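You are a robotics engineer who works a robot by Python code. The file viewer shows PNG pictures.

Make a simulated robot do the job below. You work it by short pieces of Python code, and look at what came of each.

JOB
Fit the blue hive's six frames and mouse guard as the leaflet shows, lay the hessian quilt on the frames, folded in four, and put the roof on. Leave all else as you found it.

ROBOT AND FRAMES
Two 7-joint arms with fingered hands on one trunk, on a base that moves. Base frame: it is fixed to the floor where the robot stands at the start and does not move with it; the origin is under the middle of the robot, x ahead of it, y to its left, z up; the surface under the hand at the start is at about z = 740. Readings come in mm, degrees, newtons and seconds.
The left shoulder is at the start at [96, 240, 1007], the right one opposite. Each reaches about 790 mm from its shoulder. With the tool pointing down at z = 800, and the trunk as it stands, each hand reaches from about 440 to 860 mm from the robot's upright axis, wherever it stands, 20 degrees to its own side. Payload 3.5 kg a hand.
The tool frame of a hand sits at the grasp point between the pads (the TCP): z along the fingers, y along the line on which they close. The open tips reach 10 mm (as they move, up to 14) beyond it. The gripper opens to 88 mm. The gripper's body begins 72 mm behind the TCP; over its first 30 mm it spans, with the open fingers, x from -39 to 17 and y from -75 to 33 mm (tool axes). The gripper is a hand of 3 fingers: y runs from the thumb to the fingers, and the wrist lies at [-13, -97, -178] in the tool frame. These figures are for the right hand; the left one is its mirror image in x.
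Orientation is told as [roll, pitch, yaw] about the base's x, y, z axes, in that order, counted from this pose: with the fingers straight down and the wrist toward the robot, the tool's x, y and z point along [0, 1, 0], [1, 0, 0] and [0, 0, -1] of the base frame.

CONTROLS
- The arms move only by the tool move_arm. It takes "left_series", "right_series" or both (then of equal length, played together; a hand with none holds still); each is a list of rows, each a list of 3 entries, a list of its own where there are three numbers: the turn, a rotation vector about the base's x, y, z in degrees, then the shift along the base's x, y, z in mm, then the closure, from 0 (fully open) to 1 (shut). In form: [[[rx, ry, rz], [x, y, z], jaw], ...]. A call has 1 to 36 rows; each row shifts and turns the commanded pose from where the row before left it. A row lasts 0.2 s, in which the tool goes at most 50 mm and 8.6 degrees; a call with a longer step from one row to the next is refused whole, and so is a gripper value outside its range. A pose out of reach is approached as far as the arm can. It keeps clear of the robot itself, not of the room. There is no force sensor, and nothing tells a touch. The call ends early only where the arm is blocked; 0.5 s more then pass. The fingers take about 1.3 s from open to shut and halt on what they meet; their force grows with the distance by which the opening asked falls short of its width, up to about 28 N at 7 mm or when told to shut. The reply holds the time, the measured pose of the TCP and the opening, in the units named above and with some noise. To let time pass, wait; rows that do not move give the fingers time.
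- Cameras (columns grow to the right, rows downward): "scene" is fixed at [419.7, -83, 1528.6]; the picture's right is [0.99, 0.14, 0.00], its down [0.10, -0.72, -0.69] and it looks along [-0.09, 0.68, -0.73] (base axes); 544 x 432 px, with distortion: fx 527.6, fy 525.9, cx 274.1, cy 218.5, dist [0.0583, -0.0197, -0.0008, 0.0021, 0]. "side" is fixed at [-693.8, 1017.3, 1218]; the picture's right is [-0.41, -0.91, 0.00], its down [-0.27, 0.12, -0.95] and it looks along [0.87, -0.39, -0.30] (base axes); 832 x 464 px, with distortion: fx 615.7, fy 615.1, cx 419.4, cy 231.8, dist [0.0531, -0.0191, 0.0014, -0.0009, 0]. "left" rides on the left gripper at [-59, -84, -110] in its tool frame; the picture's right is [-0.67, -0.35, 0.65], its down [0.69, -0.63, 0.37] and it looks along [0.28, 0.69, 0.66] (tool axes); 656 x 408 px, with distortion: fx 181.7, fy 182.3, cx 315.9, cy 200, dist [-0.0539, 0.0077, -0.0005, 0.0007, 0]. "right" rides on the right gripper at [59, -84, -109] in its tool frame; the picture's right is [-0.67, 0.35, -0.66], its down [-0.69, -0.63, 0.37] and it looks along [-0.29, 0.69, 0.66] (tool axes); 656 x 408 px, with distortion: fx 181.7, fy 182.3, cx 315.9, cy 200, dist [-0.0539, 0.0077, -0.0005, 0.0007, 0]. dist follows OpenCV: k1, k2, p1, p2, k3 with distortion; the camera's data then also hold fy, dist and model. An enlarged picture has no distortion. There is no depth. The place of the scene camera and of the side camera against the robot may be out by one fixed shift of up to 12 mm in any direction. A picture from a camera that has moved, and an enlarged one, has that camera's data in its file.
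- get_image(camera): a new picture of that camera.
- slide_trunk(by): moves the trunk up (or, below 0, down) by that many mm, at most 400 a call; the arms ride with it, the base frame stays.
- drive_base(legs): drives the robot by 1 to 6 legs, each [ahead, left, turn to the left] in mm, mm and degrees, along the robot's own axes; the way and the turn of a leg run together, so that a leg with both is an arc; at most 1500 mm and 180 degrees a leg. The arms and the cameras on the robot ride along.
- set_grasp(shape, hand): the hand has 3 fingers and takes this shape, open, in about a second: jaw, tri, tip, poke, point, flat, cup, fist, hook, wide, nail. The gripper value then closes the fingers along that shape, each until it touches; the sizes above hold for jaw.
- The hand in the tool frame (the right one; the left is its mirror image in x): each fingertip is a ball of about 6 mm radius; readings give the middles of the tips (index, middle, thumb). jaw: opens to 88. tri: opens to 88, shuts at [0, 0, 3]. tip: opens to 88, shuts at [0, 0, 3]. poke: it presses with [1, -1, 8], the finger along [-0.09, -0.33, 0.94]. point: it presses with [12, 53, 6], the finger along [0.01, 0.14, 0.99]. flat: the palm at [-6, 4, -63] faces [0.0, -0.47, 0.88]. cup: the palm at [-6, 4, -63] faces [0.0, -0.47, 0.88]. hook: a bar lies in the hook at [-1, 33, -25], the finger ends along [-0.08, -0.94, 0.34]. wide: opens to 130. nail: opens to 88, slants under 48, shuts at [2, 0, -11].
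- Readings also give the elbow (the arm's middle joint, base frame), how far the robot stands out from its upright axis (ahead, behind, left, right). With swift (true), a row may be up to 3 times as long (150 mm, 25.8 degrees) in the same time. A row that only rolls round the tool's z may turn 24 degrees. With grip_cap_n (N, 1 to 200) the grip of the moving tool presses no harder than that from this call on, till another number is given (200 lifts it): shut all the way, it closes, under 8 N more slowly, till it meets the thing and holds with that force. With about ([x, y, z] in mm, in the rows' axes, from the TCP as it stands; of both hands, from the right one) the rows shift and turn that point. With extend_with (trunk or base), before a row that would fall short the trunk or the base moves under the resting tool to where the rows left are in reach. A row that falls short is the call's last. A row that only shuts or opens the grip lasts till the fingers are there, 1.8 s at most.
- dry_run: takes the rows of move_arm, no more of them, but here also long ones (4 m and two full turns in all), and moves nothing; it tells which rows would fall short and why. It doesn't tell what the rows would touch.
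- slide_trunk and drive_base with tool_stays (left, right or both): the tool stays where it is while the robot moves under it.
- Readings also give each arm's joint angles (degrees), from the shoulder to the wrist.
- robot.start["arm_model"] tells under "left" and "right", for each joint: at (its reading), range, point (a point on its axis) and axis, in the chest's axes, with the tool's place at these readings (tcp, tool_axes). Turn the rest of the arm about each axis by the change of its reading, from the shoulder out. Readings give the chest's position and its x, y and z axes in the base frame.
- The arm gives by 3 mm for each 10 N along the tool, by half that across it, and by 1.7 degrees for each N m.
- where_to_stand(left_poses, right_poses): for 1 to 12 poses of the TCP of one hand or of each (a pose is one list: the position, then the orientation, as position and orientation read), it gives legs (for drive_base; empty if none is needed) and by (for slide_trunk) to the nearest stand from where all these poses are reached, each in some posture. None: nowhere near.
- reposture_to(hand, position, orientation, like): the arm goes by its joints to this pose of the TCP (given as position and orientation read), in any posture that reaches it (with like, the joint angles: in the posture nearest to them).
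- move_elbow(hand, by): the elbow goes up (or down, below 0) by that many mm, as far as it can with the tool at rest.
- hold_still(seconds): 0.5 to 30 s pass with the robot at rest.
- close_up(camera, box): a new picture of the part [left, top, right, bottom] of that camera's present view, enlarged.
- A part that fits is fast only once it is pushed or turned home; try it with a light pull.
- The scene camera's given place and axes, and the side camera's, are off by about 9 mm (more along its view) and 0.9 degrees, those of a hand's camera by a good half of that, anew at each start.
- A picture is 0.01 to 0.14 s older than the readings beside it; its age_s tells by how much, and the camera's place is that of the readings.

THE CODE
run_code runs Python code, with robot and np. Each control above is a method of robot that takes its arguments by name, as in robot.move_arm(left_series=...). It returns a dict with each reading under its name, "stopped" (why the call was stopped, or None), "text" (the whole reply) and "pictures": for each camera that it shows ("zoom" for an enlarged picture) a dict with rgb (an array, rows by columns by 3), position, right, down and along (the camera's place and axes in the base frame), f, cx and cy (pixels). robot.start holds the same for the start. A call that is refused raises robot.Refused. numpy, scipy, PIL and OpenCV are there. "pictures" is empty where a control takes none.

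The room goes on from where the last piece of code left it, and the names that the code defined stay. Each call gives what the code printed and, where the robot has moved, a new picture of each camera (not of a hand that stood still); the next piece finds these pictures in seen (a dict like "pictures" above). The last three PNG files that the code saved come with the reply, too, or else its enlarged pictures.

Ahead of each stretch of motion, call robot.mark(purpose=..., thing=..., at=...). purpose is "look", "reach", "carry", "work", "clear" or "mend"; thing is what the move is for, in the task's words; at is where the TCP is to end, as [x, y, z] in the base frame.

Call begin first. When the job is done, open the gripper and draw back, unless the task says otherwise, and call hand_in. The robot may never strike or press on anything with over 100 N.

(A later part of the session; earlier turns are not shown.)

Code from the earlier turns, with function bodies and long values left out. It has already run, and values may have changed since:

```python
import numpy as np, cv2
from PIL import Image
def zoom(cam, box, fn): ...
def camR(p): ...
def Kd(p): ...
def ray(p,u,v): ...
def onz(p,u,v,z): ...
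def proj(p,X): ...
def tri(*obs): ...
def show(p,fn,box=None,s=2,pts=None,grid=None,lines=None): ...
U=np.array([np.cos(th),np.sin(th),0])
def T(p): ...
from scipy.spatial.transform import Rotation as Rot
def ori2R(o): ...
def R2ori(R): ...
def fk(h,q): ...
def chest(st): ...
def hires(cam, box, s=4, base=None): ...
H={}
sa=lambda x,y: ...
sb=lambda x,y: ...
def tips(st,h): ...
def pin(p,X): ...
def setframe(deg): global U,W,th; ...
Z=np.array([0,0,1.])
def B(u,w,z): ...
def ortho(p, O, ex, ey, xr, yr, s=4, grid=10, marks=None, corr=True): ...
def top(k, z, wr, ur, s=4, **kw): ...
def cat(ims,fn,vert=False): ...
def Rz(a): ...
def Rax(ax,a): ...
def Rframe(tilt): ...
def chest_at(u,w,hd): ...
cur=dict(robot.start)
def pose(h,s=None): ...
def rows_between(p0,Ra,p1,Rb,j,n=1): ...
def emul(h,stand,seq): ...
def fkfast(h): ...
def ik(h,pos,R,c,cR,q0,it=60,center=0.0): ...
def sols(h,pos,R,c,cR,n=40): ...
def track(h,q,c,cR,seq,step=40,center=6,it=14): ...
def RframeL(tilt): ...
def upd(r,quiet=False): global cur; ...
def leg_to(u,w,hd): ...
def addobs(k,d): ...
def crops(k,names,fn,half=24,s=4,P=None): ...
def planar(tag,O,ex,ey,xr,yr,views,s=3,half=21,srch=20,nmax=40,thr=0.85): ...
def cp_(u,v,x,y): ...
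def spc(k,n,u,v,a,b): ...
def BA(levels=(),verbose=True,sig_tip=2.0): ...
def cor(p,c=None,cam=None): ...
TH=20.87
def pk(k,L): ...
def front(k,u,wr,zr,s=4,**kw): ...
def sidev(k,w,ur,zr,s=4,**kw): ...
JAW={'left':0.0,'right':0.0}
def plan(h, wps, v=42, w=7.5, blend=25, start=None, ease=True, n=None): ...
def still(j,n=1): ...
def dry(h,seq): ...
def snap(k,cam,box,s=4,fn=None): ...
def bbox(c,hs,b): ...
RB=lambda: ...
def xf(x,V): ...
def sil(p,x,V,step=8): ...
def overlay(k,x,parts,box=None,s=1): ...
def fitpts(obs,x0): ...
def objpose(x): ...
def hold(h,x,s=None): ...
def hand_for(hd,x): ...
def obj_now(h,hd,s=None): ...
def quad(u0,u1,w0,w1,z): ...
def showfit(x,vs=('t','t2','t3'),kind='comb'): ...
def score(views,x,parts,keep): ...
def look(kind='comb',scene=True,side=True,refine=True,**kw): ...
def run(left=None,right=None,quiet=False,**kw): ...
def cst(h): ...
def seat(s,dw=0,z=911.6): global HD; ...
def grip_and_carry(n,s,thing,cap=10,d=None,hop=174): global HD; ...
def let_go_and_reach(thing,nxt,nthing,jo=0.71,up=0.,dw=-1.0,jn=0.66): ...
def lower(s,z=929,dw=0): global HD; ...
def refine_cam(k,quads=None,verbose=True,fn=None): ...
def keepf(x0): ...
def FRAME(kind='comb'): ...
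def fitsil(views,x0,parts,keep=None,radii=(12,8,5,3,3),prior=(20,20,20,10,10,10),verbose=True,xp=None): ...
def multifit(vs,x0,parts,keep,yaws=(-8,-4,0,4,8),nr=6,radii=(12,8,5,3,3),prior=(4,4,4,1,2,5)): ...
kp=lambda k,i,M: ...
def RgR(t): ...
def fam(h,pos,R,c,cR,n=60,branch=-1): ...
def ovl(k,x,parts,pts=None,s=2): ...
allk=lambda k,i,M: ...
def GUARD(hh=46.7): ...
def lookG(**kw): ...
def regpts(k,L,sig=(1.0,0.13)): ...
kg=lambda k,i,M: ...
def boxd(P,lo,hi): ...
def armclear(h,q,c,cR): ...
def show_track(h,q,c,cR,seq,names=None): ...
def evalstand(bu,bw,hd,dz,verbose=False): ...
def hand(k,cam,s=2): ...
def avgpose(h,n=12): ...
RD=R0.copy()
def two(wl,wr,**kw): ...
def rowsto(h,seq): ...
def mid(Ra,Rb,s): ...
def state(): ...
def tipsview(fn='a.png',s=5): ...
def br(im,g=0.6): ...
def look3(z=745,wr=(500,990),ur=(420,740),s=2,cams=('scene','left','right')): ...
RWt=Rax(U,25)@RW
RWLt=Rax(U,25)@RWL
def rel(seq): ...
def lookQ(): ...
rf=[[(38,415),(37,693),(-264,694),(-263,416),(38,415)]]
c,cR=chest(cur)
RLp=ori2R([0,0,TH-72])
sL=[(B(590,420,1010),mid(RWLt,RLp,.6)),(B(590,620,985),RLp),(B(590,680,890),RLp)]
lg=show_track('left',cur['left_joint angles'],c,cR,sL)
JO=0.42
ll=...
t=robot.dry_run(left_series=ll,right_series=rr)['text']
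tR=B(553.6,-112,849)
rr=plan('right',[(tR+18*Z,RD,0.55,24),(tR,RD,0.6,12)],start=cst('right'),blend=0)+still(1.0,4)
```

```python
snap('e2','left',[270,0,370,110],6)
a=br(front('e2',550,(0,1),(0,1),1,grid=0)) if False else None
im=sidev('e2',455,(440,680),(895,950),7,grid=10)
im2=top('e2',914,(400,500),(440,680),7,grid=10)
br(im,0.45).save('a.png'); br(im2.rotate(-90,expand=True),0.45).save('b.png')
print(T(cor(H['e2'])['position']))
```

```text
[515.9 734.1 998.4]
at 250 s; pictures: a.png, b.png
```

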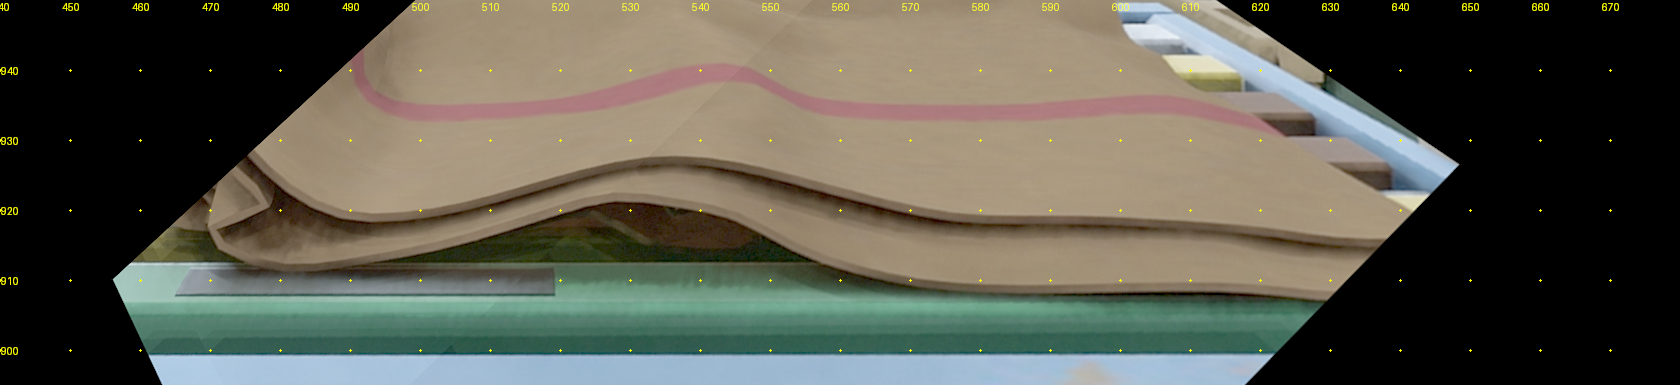

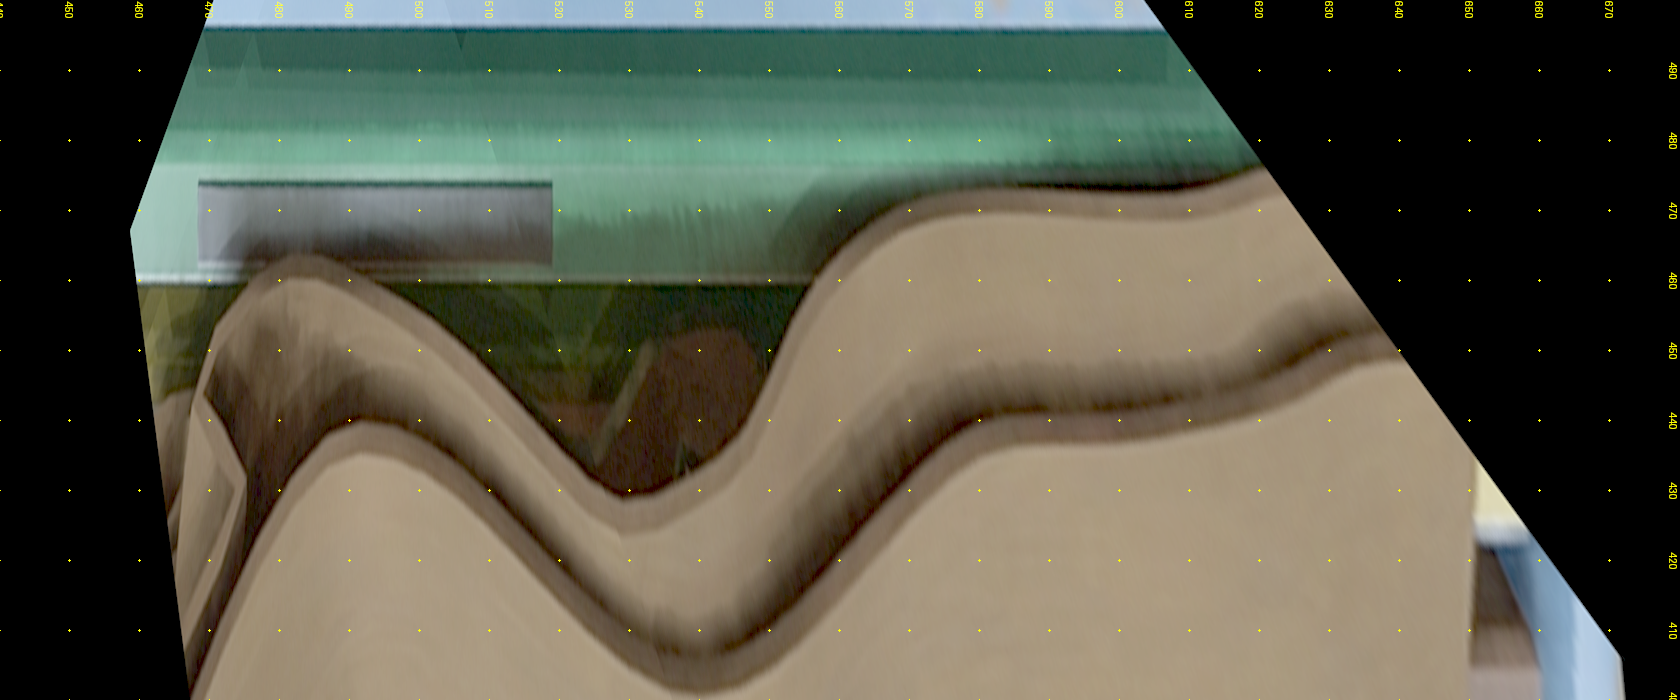

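```python
robot.mark(purpose='carry',thing='roof',at=B(551,371,965).tolist())
rr=[[[0,0,-a],(dz*Z-du*U).tolist(),1.0] for dz,du,a in ((4,0,0),(8,1,0.5),(12,2,1),(10,2,1))]
r=run(right=rr); state()
def ROOF(): return [bbox((0,0,-0.6),(140.7,151,0.6),0.2)]
def ROOFB(): return [bbox((0,0,-37.5),(140.7,151,37.5),0.5)]
def HANDLE(): 
    a=np.radians(np.arange(6)*60+90); return [np.array([[6*np.cos(t),s*52,36.5+6*np.sin(t)] for t in a for s in (-1,1)])]
hand('rr','right',3); snap('rs','scene',[280,360,520,432],6)
cat([top('rr',850,(-300,80),(380,730),2.4,grid=20,marks=rf),top('rs',850,(-300,80),(380,730),2.4,grid=20,marks=rf)],'b.png')
```

```text
stopped: None t 251.5 rows 4 chest [ 104.1  446.  1013.4]
  right T [ 549.4 -112.   881.3] ori [0.0, 0.2, 18.1] gap 0.9 q [72.4, 76.7, -36.2, 79.0, 105.2, -78.1, 24.1] elb [ 170.   -83.9 1002.3] 
   tips [[4.6, 3.0, 3.4], [-8.9, 1.9, 0.9], [-1.2, -7.0, 1.2]]
left cam-tcp [591.5 677.  889.9] cmd [590.3 679.7 889.6] tips [[601.5, 629.3, 886.7], [615.8, 633.2, 884.3], [575.8, 726.3, 886.8]]
right cam-tcp [ 549.3 -111.3  880.9] cmd [ 549.1 -112.   882.2] tips [[552.6, -107.5, 877.9], [550.8, -120.9, 880.4], [542.3, -112.8, 880.1]]
at 252 s; pictures: scene, right, side, b.png
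```

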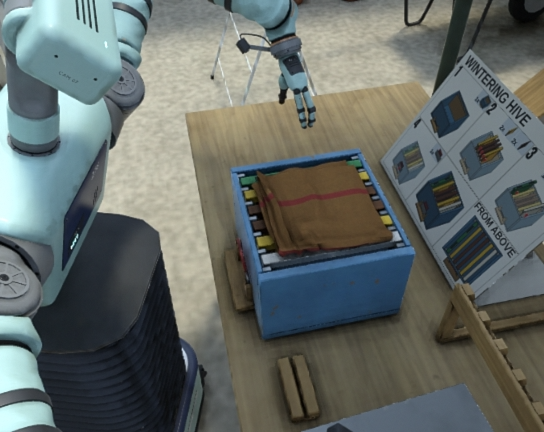

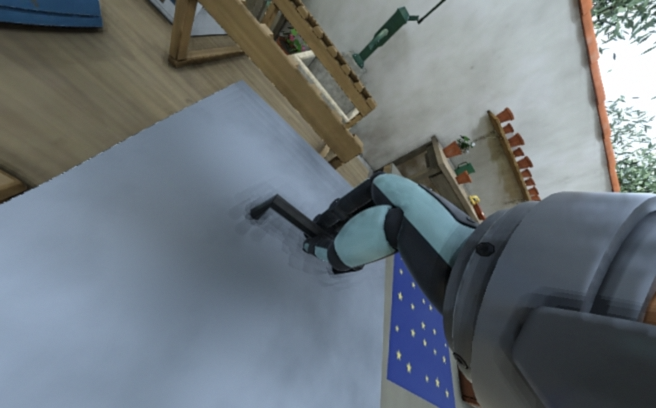

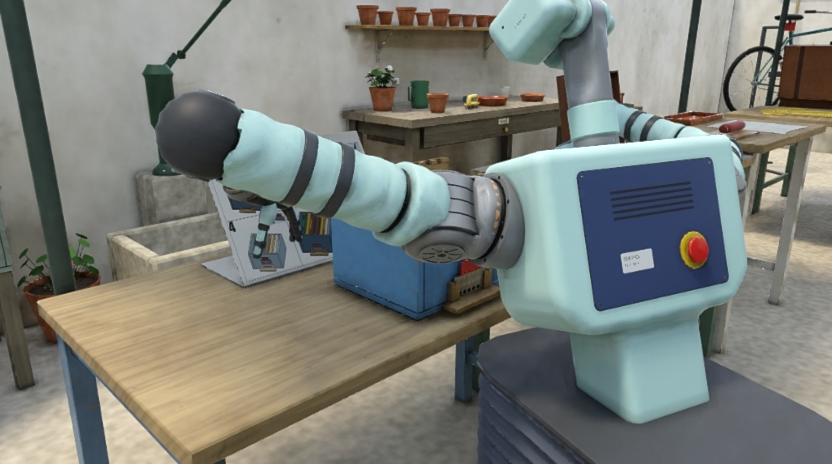

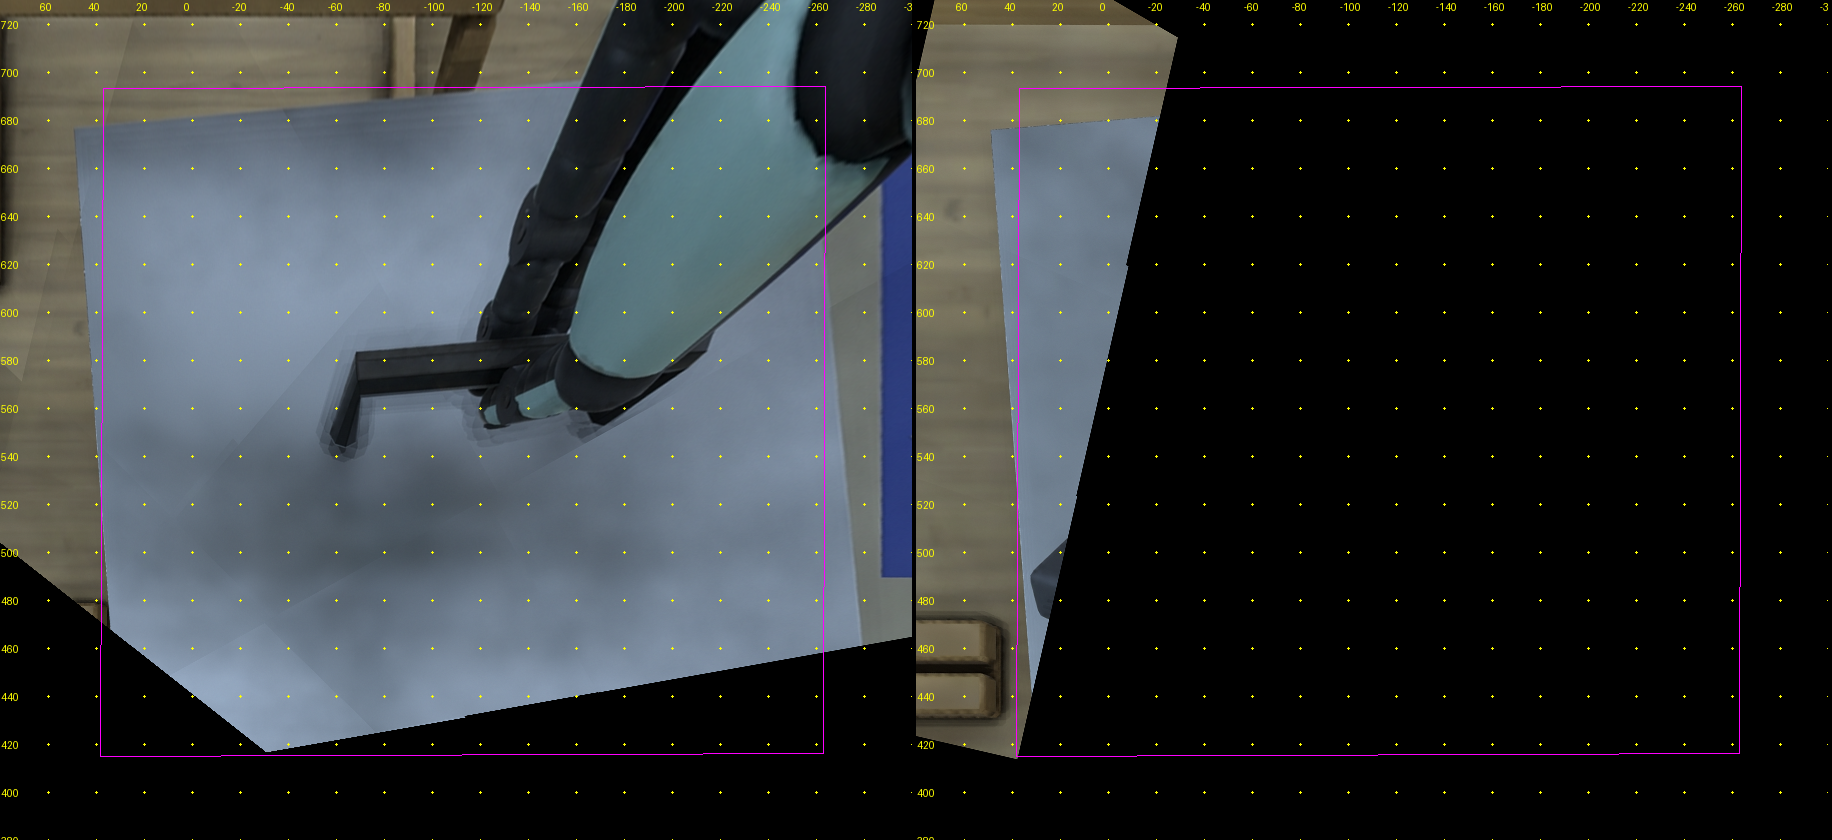

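```python
def kR(k,i,M):
    ok=np.ones(len(M),bool)
    if H[k]['cam']=='right':
        ok&=~((M[:,0]>60)&(M[:,1]<-25))
    return ok
def clean(k):
    # black margins of a mosaic must not count as edges
    im=H[k]['rgb']; m=(im.sum(2)==0).astype(np.uint8); m=cv2.dilate(m,np.ones((5,5),np.uint8))
    H[k]['_mask']=cv2.dilate(m,np.ones((31,31),np.uint8))>0
def keepR(x):
    def f(k,i,M):
        if '_mask' not in H[k]: clean(k)
        uv,dep=pin(cor(H[k]),xf(x,M)); h,w=H[k]['_mask'].shape
        ok=(uv[:,0]>1)&(uv[:,0]<w-2)&(uv[:,1]>1)&(uv[:,1]<h-2)&(dep>0)
        iu=np.clip(uv.astype(int),0,[w-1,h-1]); ok&=~H[k]['_mask'][iu[:,1],iu[:,0]]
        return ok&kR(k,i,M)
    return f
x0=np.array([548,-113,850,0,0,4.8])
xR=fitsil(['rr','rs'],x0,ROOF(),keepR(x0),radii=(20,12,8,5,3,3))
cat([ovl('rr',xR,ROOF()+HANDLE(),s=0.7),ovl('rs',xR,ROOF(),s=0.5)],'a.png',vert=True)
HD=hold('right',xR); print(HD[0],np.degrees(Rot.from_matrix(HD[1]).as_rotvec()))
```

```text
fit [547.06, -112.34, 853.33, -0.51, 0.47, 4.35] n 581 med 0.01
[-0.5 -2.2 28. ] [134.8 119.    0.9]
at 252 s; pictures: a.png
```

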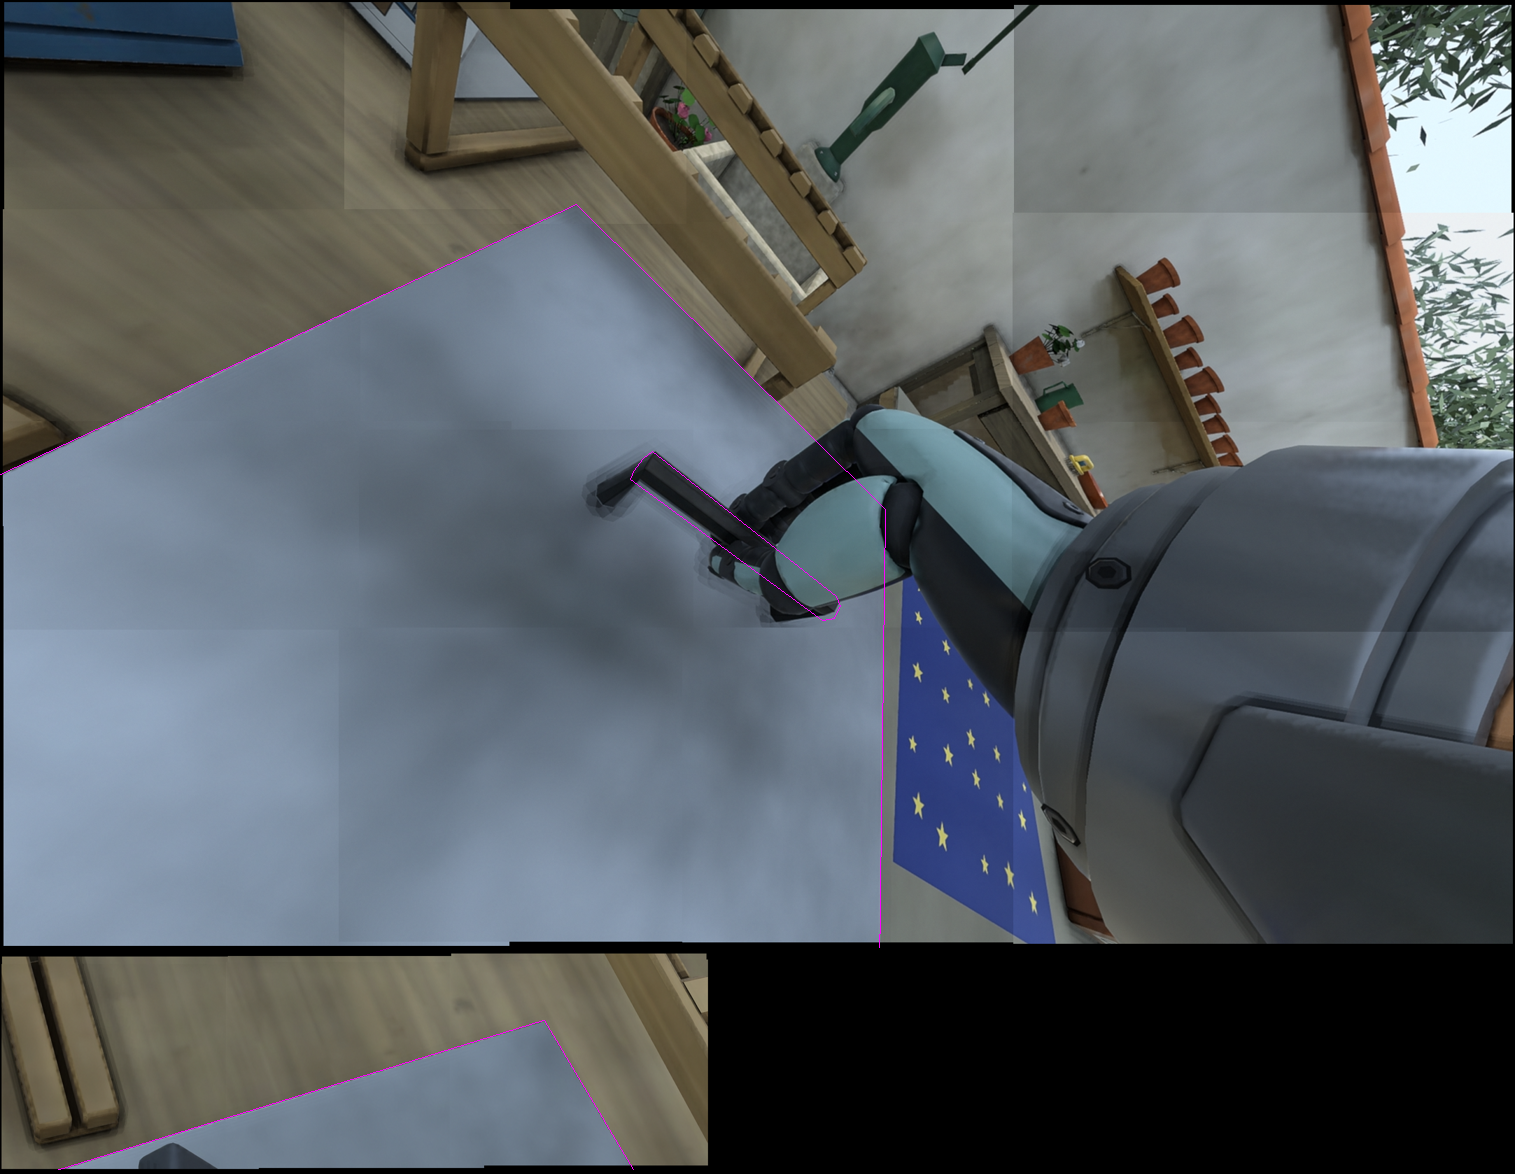

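```python
pT,RT=hand_for(HD,[551,370.3,1036,-0.5,0.45,0]); print(T(pT),R2ori(RT))
p,R=cst('right'); RT=Rz(-4.35)@R
zc=T(pT)[2]
rr=plan('right',[(B(538,-104,965),mid(R,RT,.5),1.0,22),(B(538,25,zc+4),RT,1.0,27),(B(548,250,zc+4),RT,1.0,30),(pT,RT,1.0,20)],start=(p,R),blend=[45,55,40])
t=robot.dry_run(right_series=rr)['text']; print(len(rr),t)
def lookR(sc=True):
    global xR,HD
    hand('rr','right',3); snap('rs','scene',[190,60,480,340],4); snap('rl','left',[200,0,480,200],4)
    x0=obj_now('right',HD); print('pred',np.round(x0,1))
    xR=fitsil(['rr'],x0,ROOF(),keepR(x0),radii=(30,20,12,8,5,3))
    cat([ovl('rs',xR,ROOFB(),s=0.8),ovl('rl',xR,ROOFB(),s=0.8)],'a.png'); ovl('rr',xR,ROOF()+HANDLE(),s=0.7).save('b.png')
if 'every row' in t:
    r=run(right=rr); state(); lookR()
```

```text
[ 553.3  370.5 1064. ] [-0.   0.2 13.7]
25 every row is in reach
right fingertips at the last pose, as now bent (base frame): [[386.0, 548.0, 1062.0], [388.0, 536.0, 1063.0], [378.0, 541.0, 1064.0]]
stopped: None t 257.5 rows 25 chest [ 103.8  449.5 1014. ]
  right T [ 553.9  371.5 1064.9] ori [-0.1, 0.1, 13.9] gap 0.3 q [131.8, 35.9, -65.2, 91.0, 118.9, -115.1, 111.3] elb [ 338.4  118.6 1168.6] 
   tips [[4.6, 3.0, 3.4], [-8.9, 1.9, 0.9], [1.1, -7.5, 1.0]]
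left cam-tcp [591.5 679.4 889.7] cmd [590.3 679.7 889.6] tips [[600.8, 630.5, 886.2], [615.1, 634.5, 883.8], [575.1, 727.5, 886.3]]
right cam-tcp [ 552.4  371.3 1066.3] cmd [ 553.5  370.8 1064.2] tips [[557.4, 375.7, 1061.5], [554.7, 362.5, 1064.0], [546.6, 373.5, 1063.9]]
pred [ 551.6  371.3 1036.9   -0.6    0.4    0.2]
fit [551.13, 371.85, 1039.01, 1.63, 0.16, -2.23] n 422 med 0.0
at 258 s; pictures: scene, right, side, a.png, b.png
```

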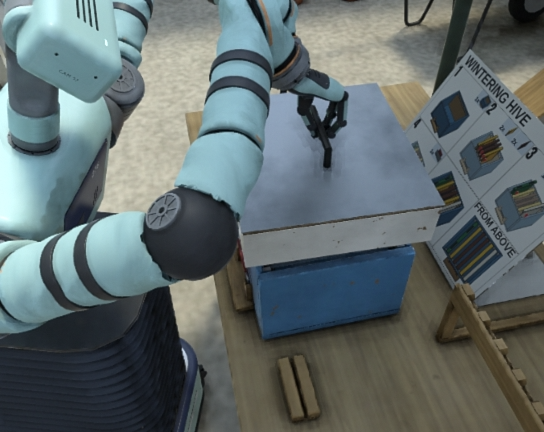

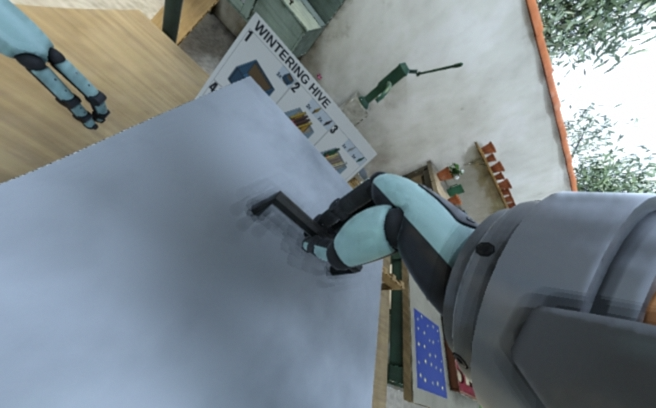

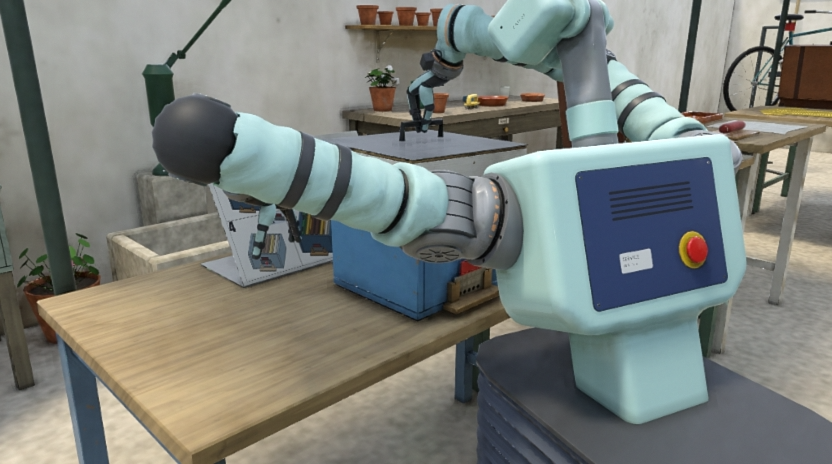

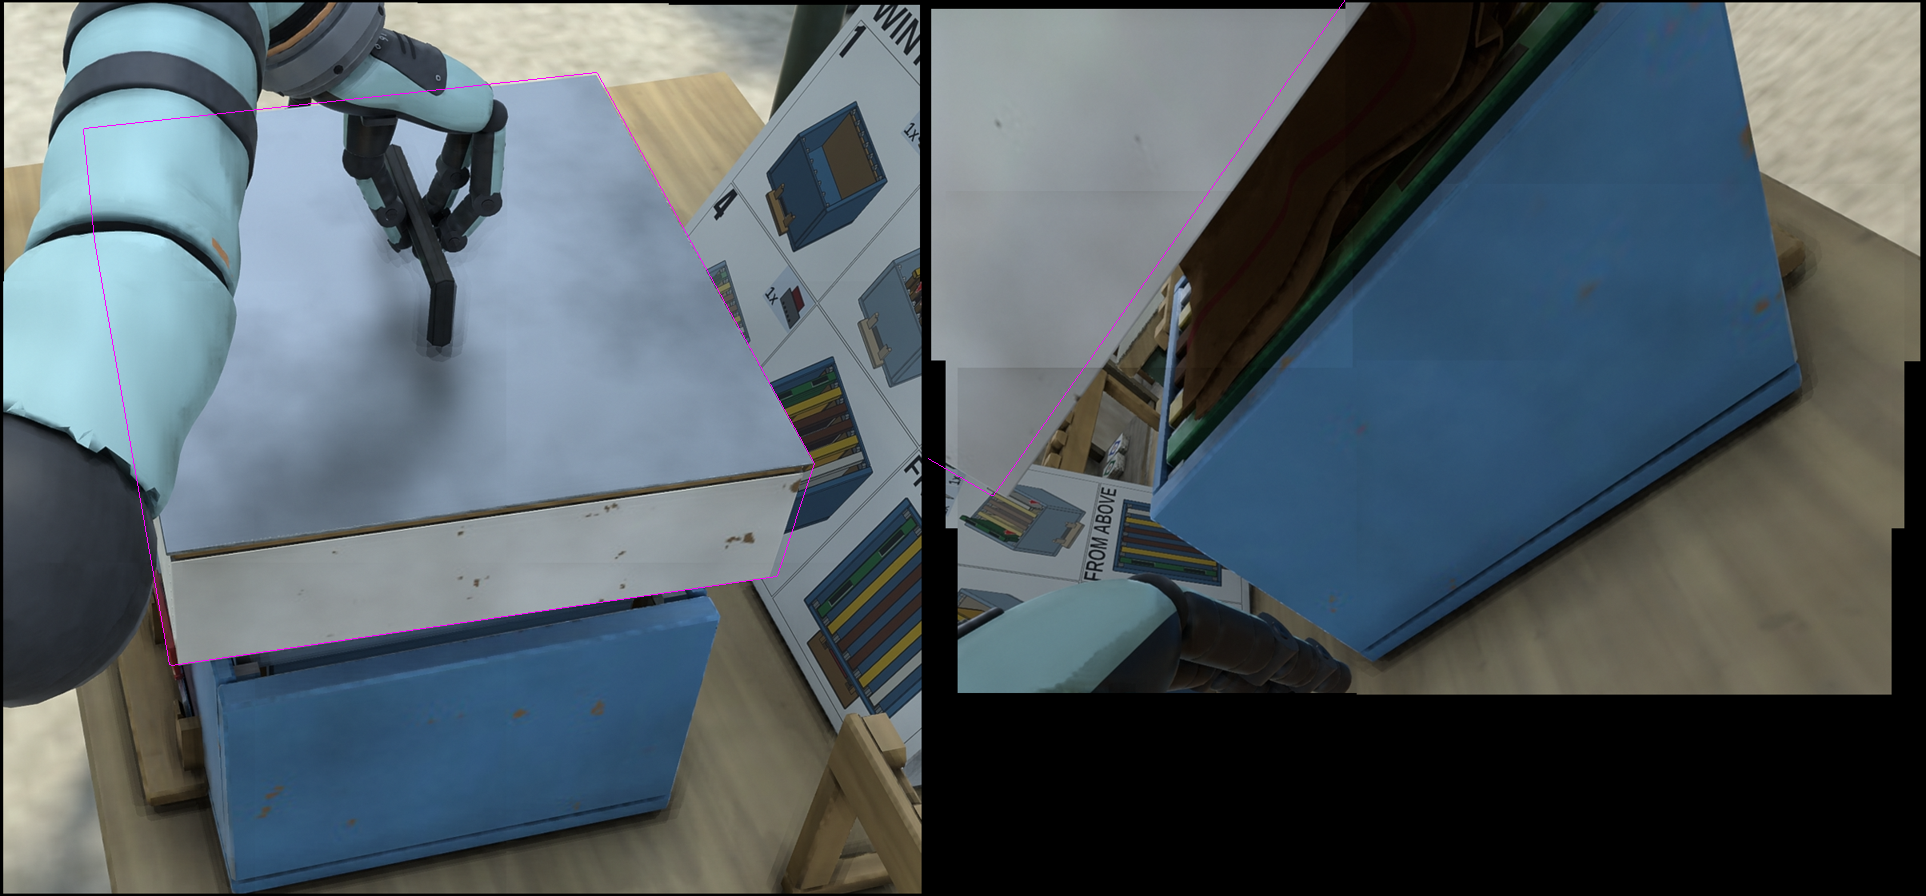

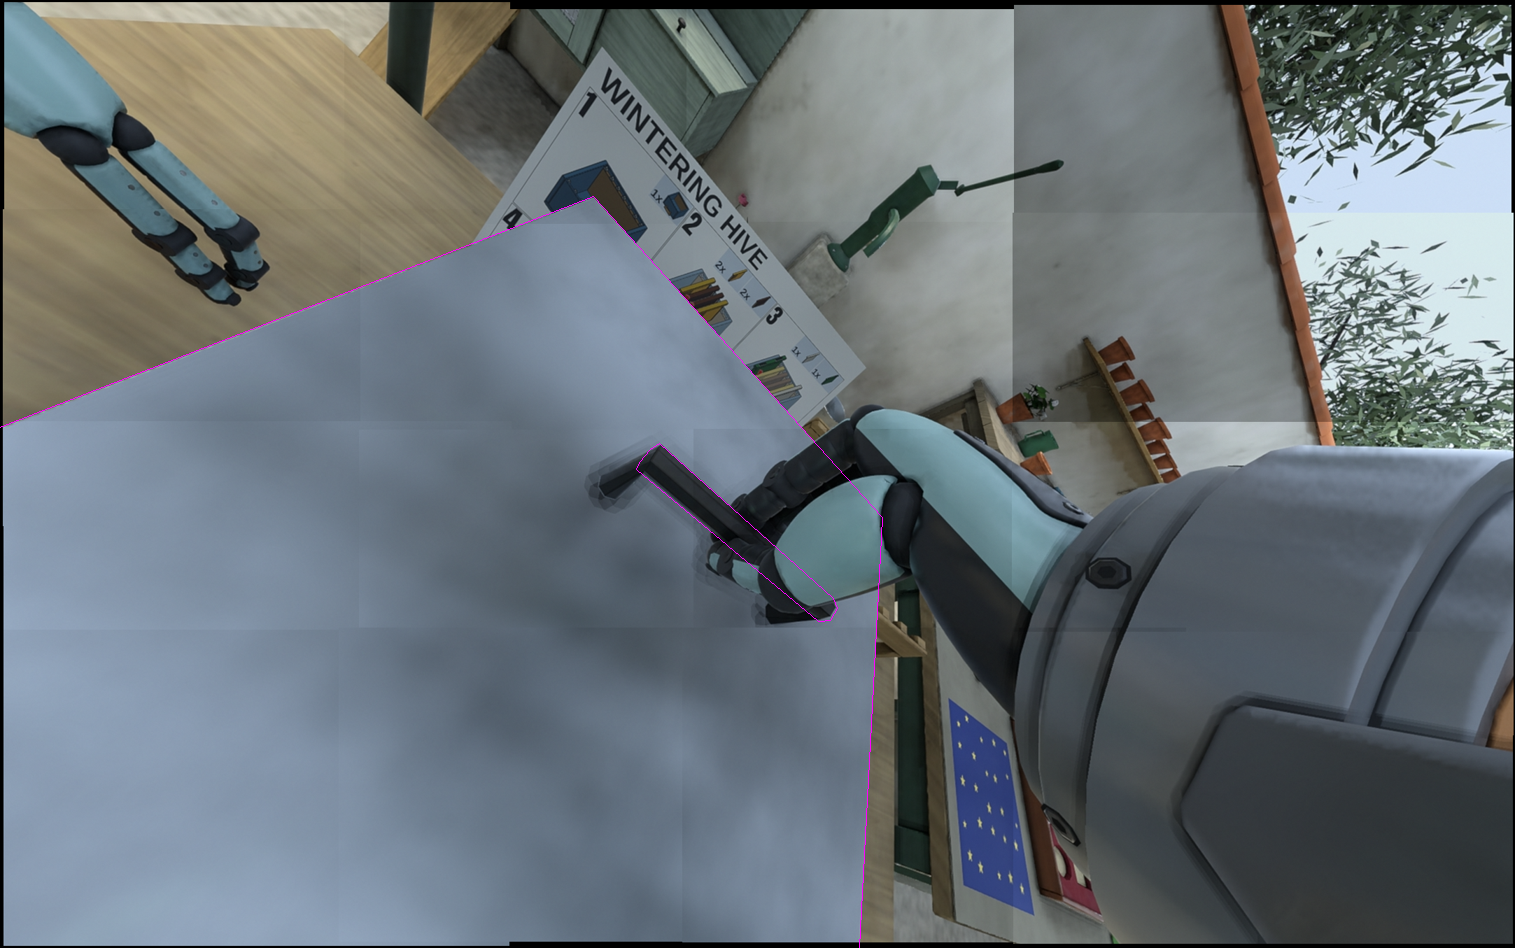

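```python
def keepS(x):
    base=keepR(x)
    def f(k,i,M):
        ok=base(k,i,M)
        if H[k]['cam']=='scene':
            # hidden by the arm: front edge and the near part of the left edge
            ok&=~((M[:,0]<-130)&(M[:,1]>-145))&~((M[:,1]>140)&(M[:,0]<95))
        return ok
    return f
for vs in (['rs'],['rr','rs'],['rr','rs','rl']):
    x=fitsil(vs,xR,ROOFB(),keepS(xR),radii=(14,8,5,3,3))
xA=x
HB=[bbox((0,0,-85),(123.5,133.75,85),1.5)]
xH=np.array([551,370.25,912.9,0,0,0.])
cat([ovl('rs',xA,ROOFB(),s=0.8),ovl('rl',xA,ROOFB(),s=0.8)],'a.png')
cat([ovl('rs',xH,HB,s=1.2).crop((250,750,1200,1345)),ovl('rl',xH,HB,s=0.8)],'b.png')
```

```text
fit [537.73, 358.49, 1052.87, -1.62, -2.06, -3.97] n 186 med 0.01
fit [550.0, 371.55, 1039.47, 1.8, 0.14, -2.2] n 599 med 0.03
fit [550.0, 371.55, 1039.47, 1.8, 0.14, -2.2] n 603 med 0.04
at 258 s; pictures: a.png, b.png
```

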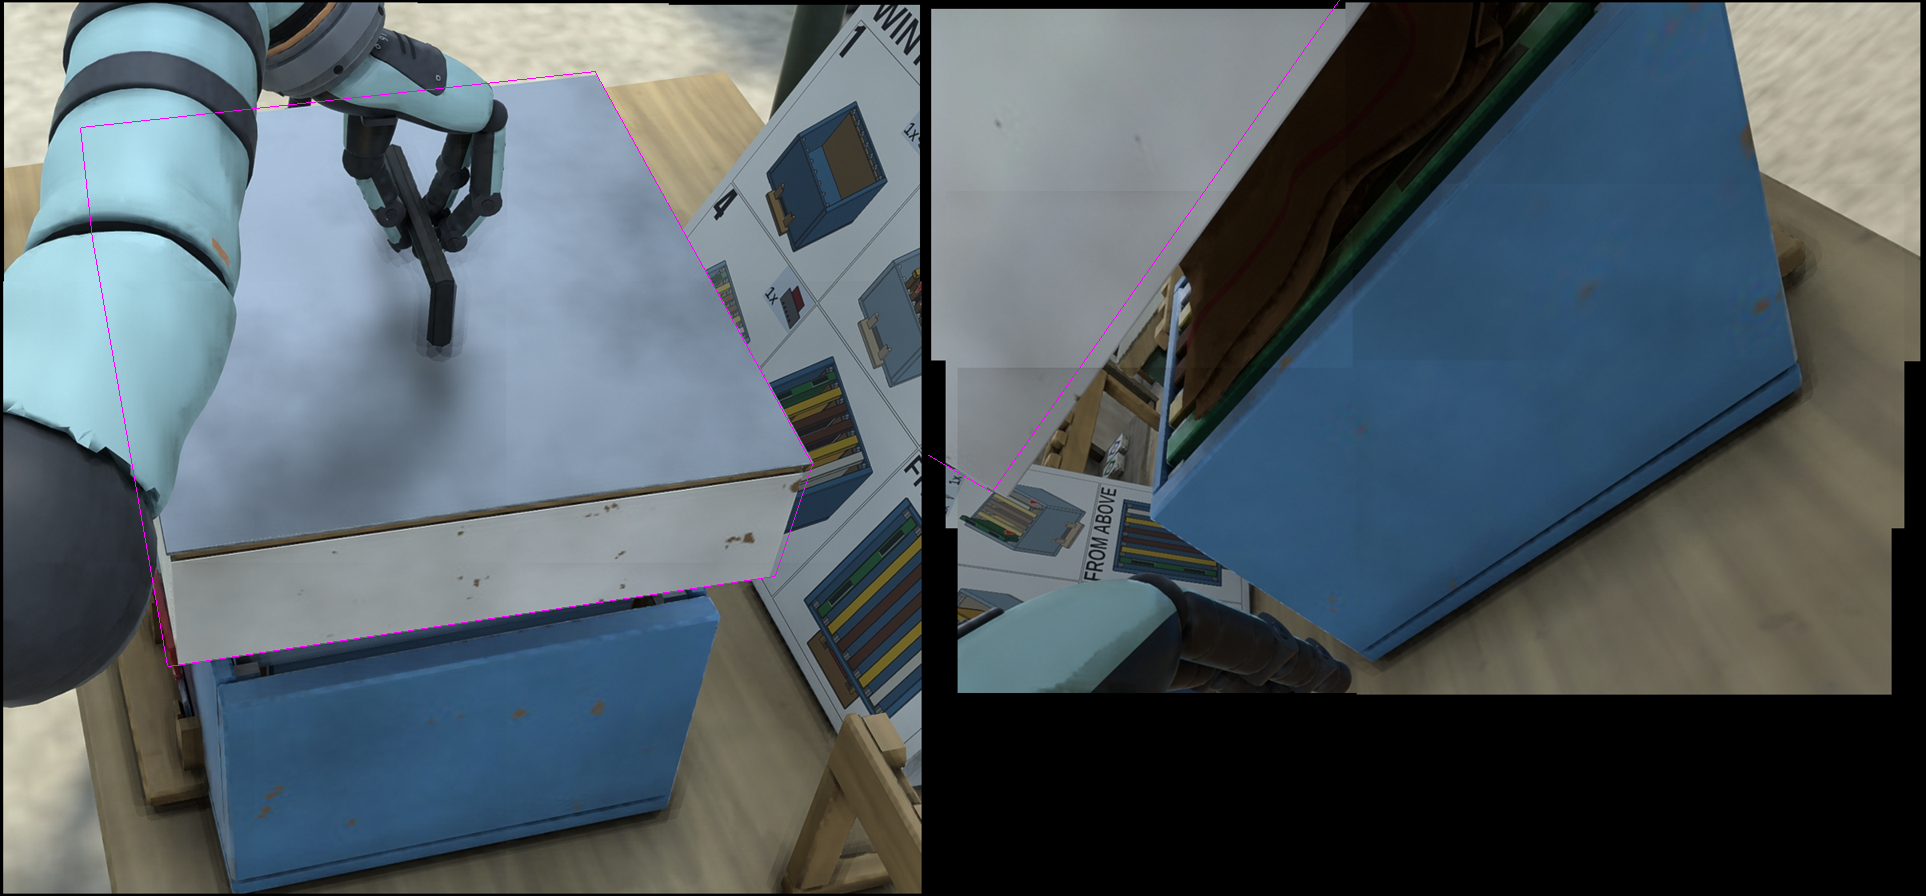

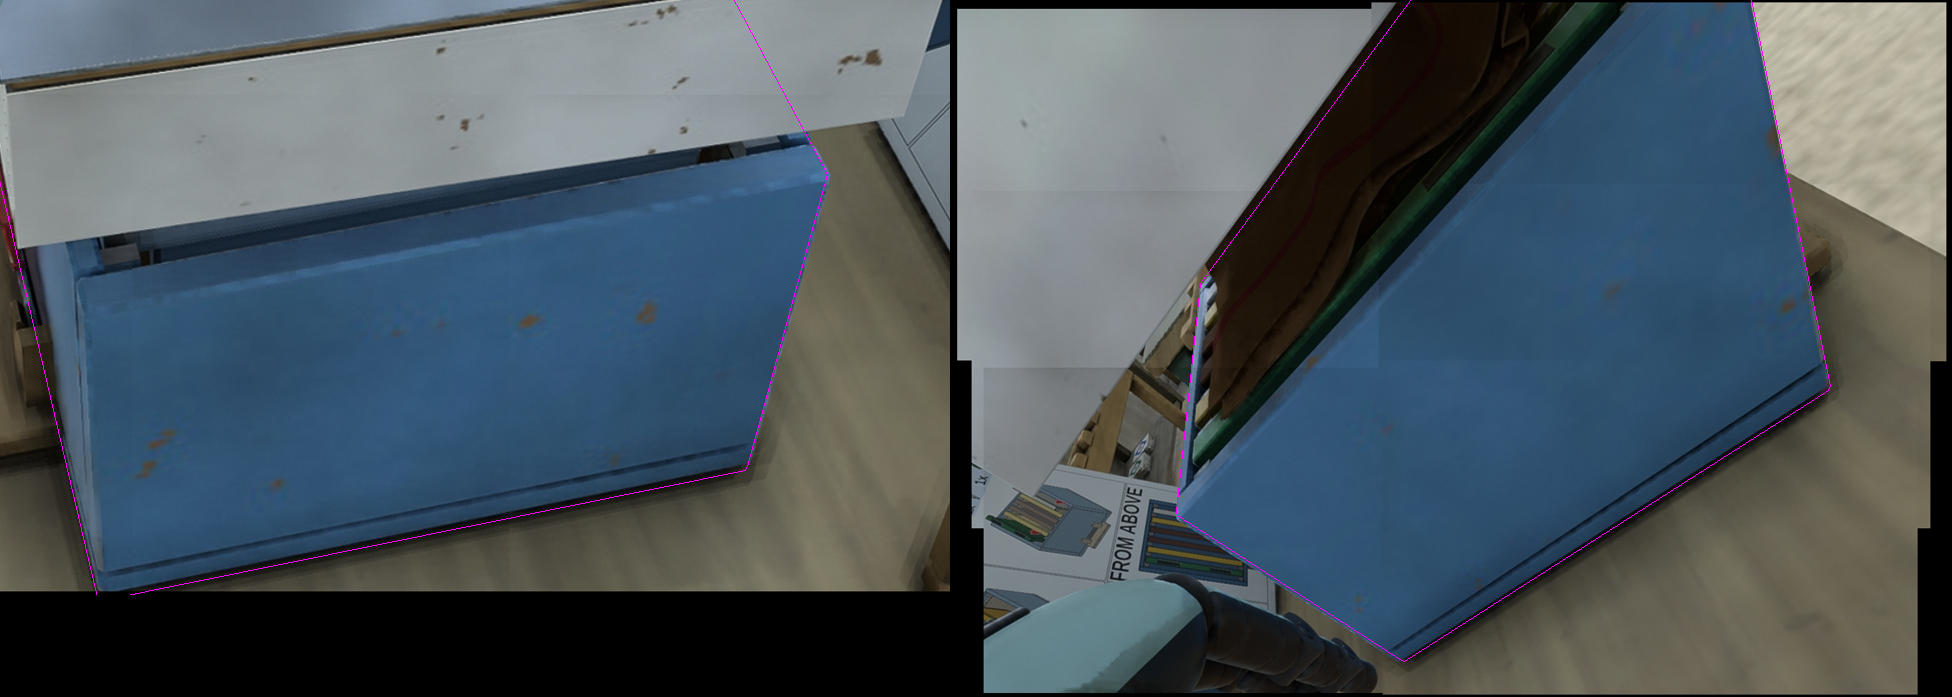

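```python
for hs in (75.5,):
    ROOFB=lambda hs=hs:[bbox((0,0,-hs/2),(140.7,151,hs/2),0.5)]
    for x0 in ([551,371,1037,0,0.2,-2.2],[551,371,1037,-0.6,0.2,-2.2]):
        x0=np.array(x0,float)
        x=fitsil(['rs','rl'],x0,ROOFB(),keepS(x0),radii=(20,14,8,5,3,3),prior=(2,2,2,3,3,3))
        xA=fitsil(['rr','rs','rl'],x,ROOFB(),keepS(x),radii=(20,14,8,5))
cat([ovl('rs',x,ROOFB(),s=0.8),ovl('rl',x,ROOFB(),s=0.8)],'a.png'); ovl('rr',x,ROOF()+HANDLE(),s=0.6).save('b.png')
```

```text
fit [551.94, 374.38, 1036.07, 1.47, 0.07, -2.14] n 327 med 0.01
fit [551.07, 373.93, 1037.88, 0.71, 0.1, -2.3] n 707 med 0.42
fit [551.9, 374.32, 1036.13, 1.44, 0.07, -2.15] n 327 med 0.01
fit [551.07, 373.93, 1037.88, 0.71, 0.1, -2.3] n 708 med 0.43
at 258 s; pictures: a.png, b.png
```

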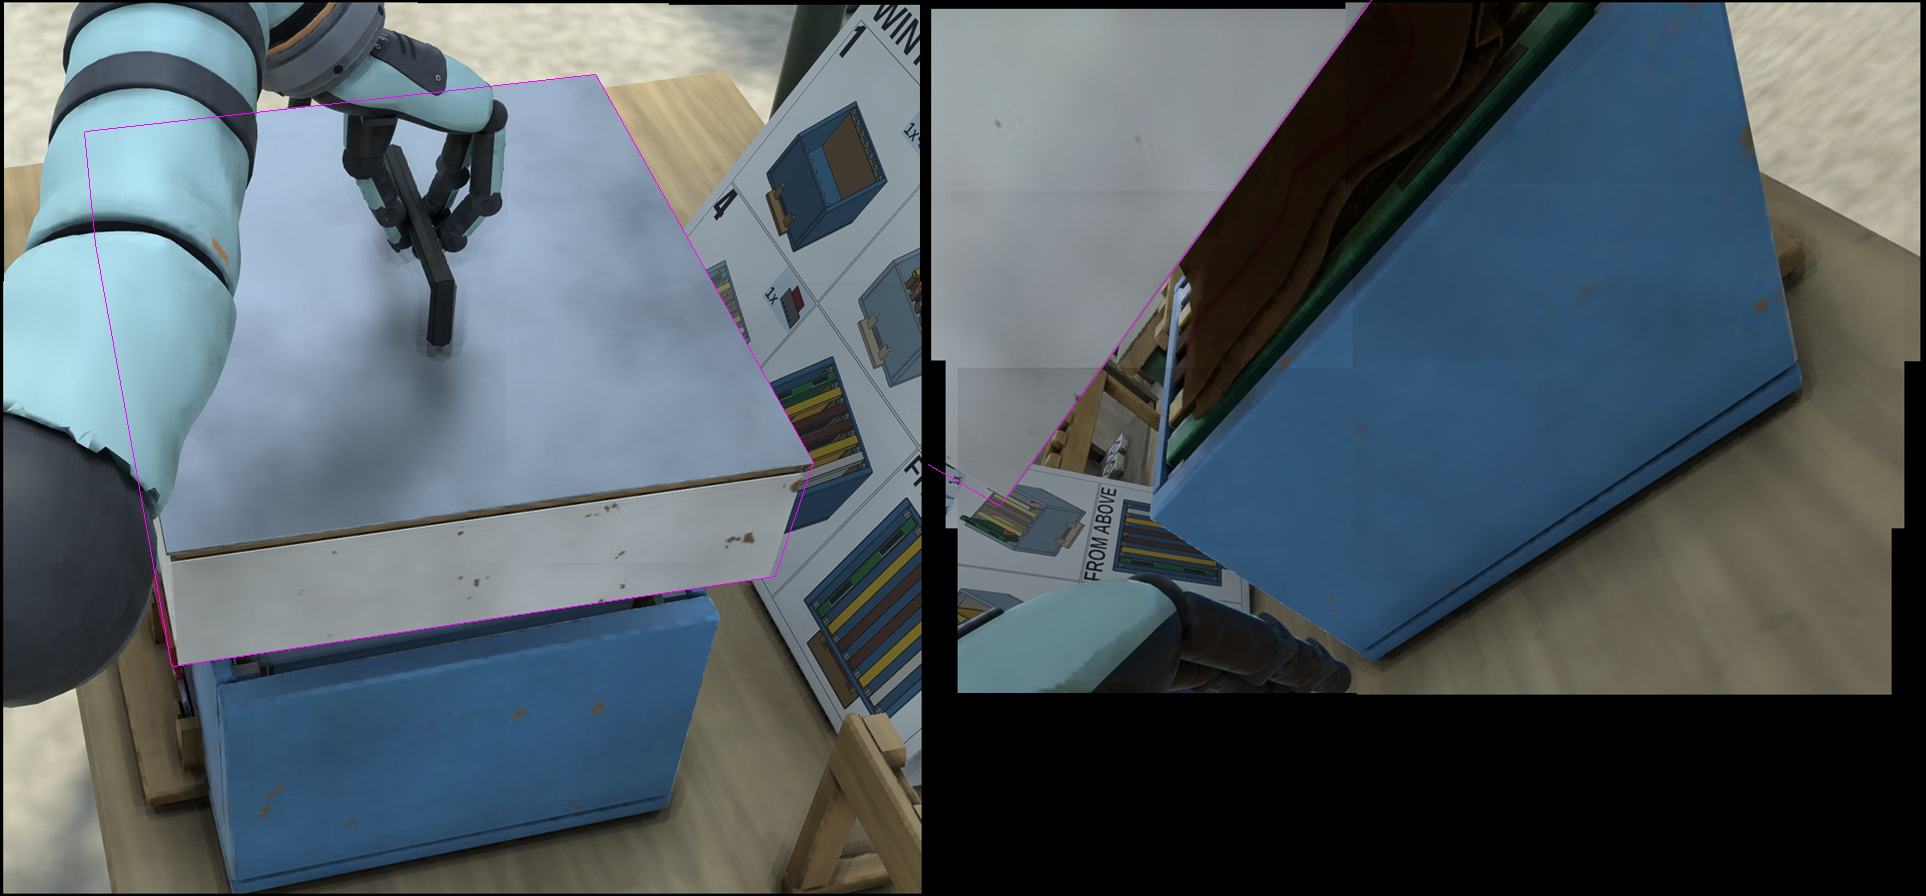

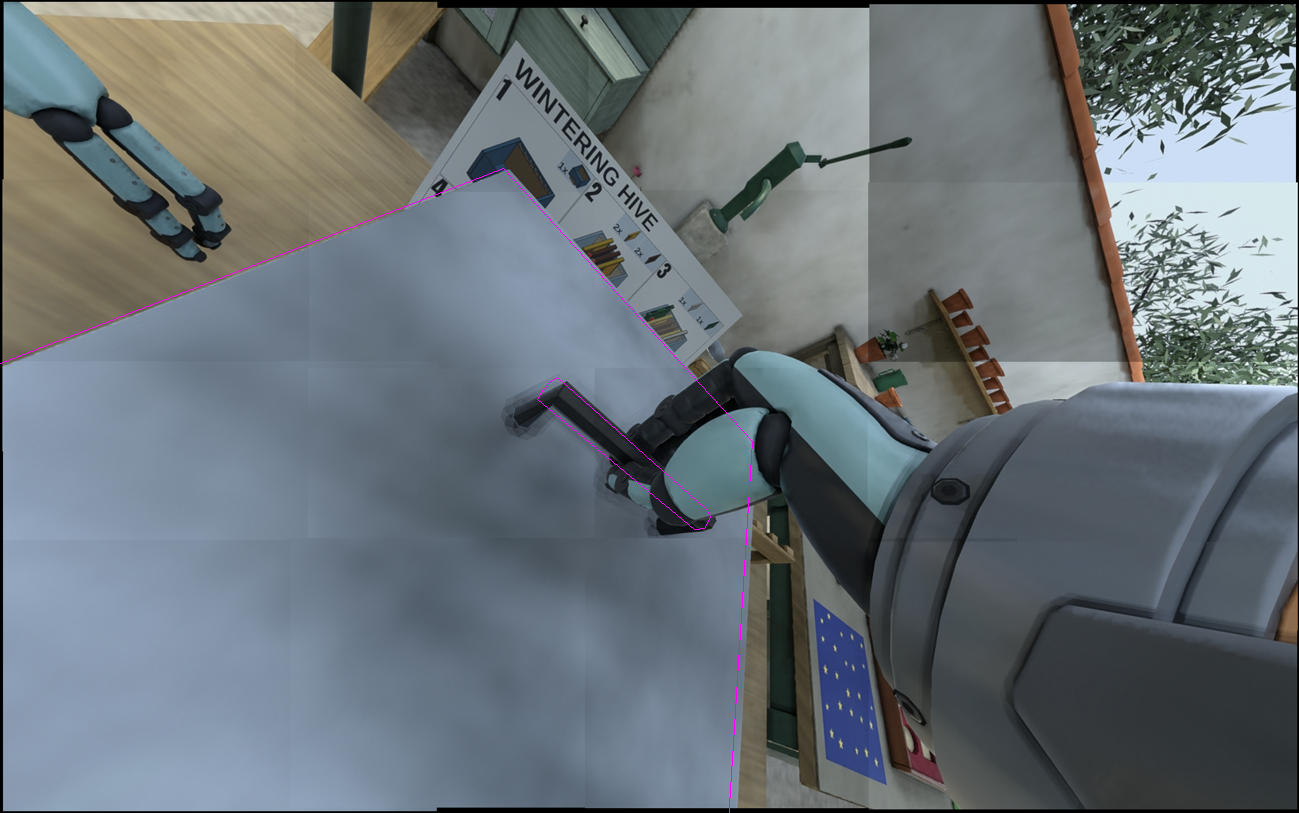

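```python
HD=hold('right',np.array([551.5,373.3,1037,1.3,0.1,-2.2]))
p,R=cst('right'); pm=pose('right')[0]
pT,RT=hand_for(HD,[551,370.3,998,0,0,0]); pT=pT+(p-pm)
print(T(pT),R2ori(RT))
rr=plan('right',[(pT+12*Z,RT,1.0,7),(pT,RT,1.0,7)],start=(p,R),blend=0)
r=run(right=rr); state()
def lookR():
    global xR,HD
    hand('rr','right',3); snap('rs','scene',[190,60,480,350],4); snap('rl','left',[200,0,480,200],4)
    x0=obj_now('right',HD); print('pred',np.round(x0,1))
    x1=fitsil(['rr'],x0,ROOF(),keepR(x0),radii=(30,20,12,8,5,3))
    x2=fitsil(['rs','rl'],x1,ROOFB(),keepS(x1),radii=(20,14,8,5,3,3),prior=(2,2,2,3,3,3))
    xR=x2
    cat([ovl('rs',xR,ROOFB(),s=0.8),ovl('rl',xR,ROOFB(),s=0.8)],'a.png')
lookR()
```

```text
[ 553.   368.6 1025.3] [-1.4 -0.1 16.1]
stopped: None t 259.2 rows 7 chest [ 103.9  449.4 1014. ]
  right T [ 552.9  368.1 1024.6] ori [-1.3, 0.1, 16.2] gap 0.3 q [127.3, 36.5, -66.2, 96.5, 113.9, -112.4, 110.8] elb [ 344.6  107.8 1145.9] 
   tips [[4.6, 3.0, 3.4], [-8.9, 1.9, 0.9], [-0.3, -6.6, 1.2]]
left cam-tcp [591.6 679.3 889.7] cmd [590.3 679.7 889.6] tips [[600.8, 630.4, 886.2], [615.1, 634.3, 883.8], [575.2, 727.4, 886.3]]
right cam-tcp [ 552.8  367.9 1025.1] cmd [ 553.   368.4 1025.1] tips [[556.3, 372.3, 1021.1], [554.1, 359.0, 1023.9], [546.3, 368.3, 1023.4]]
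pred [550.4 369.1 996.7   0.1   0.2   0.1]
fit [551.78, 367.58, 997.82, -0.3, 0.54, 1.26] n 415 med 0.01
fit [550.54, 368.86, 997.66, -0.75, 0.4, 1.12] n 365 med 0.02
at 259 s; pictures: scene, right, side, a.png
```

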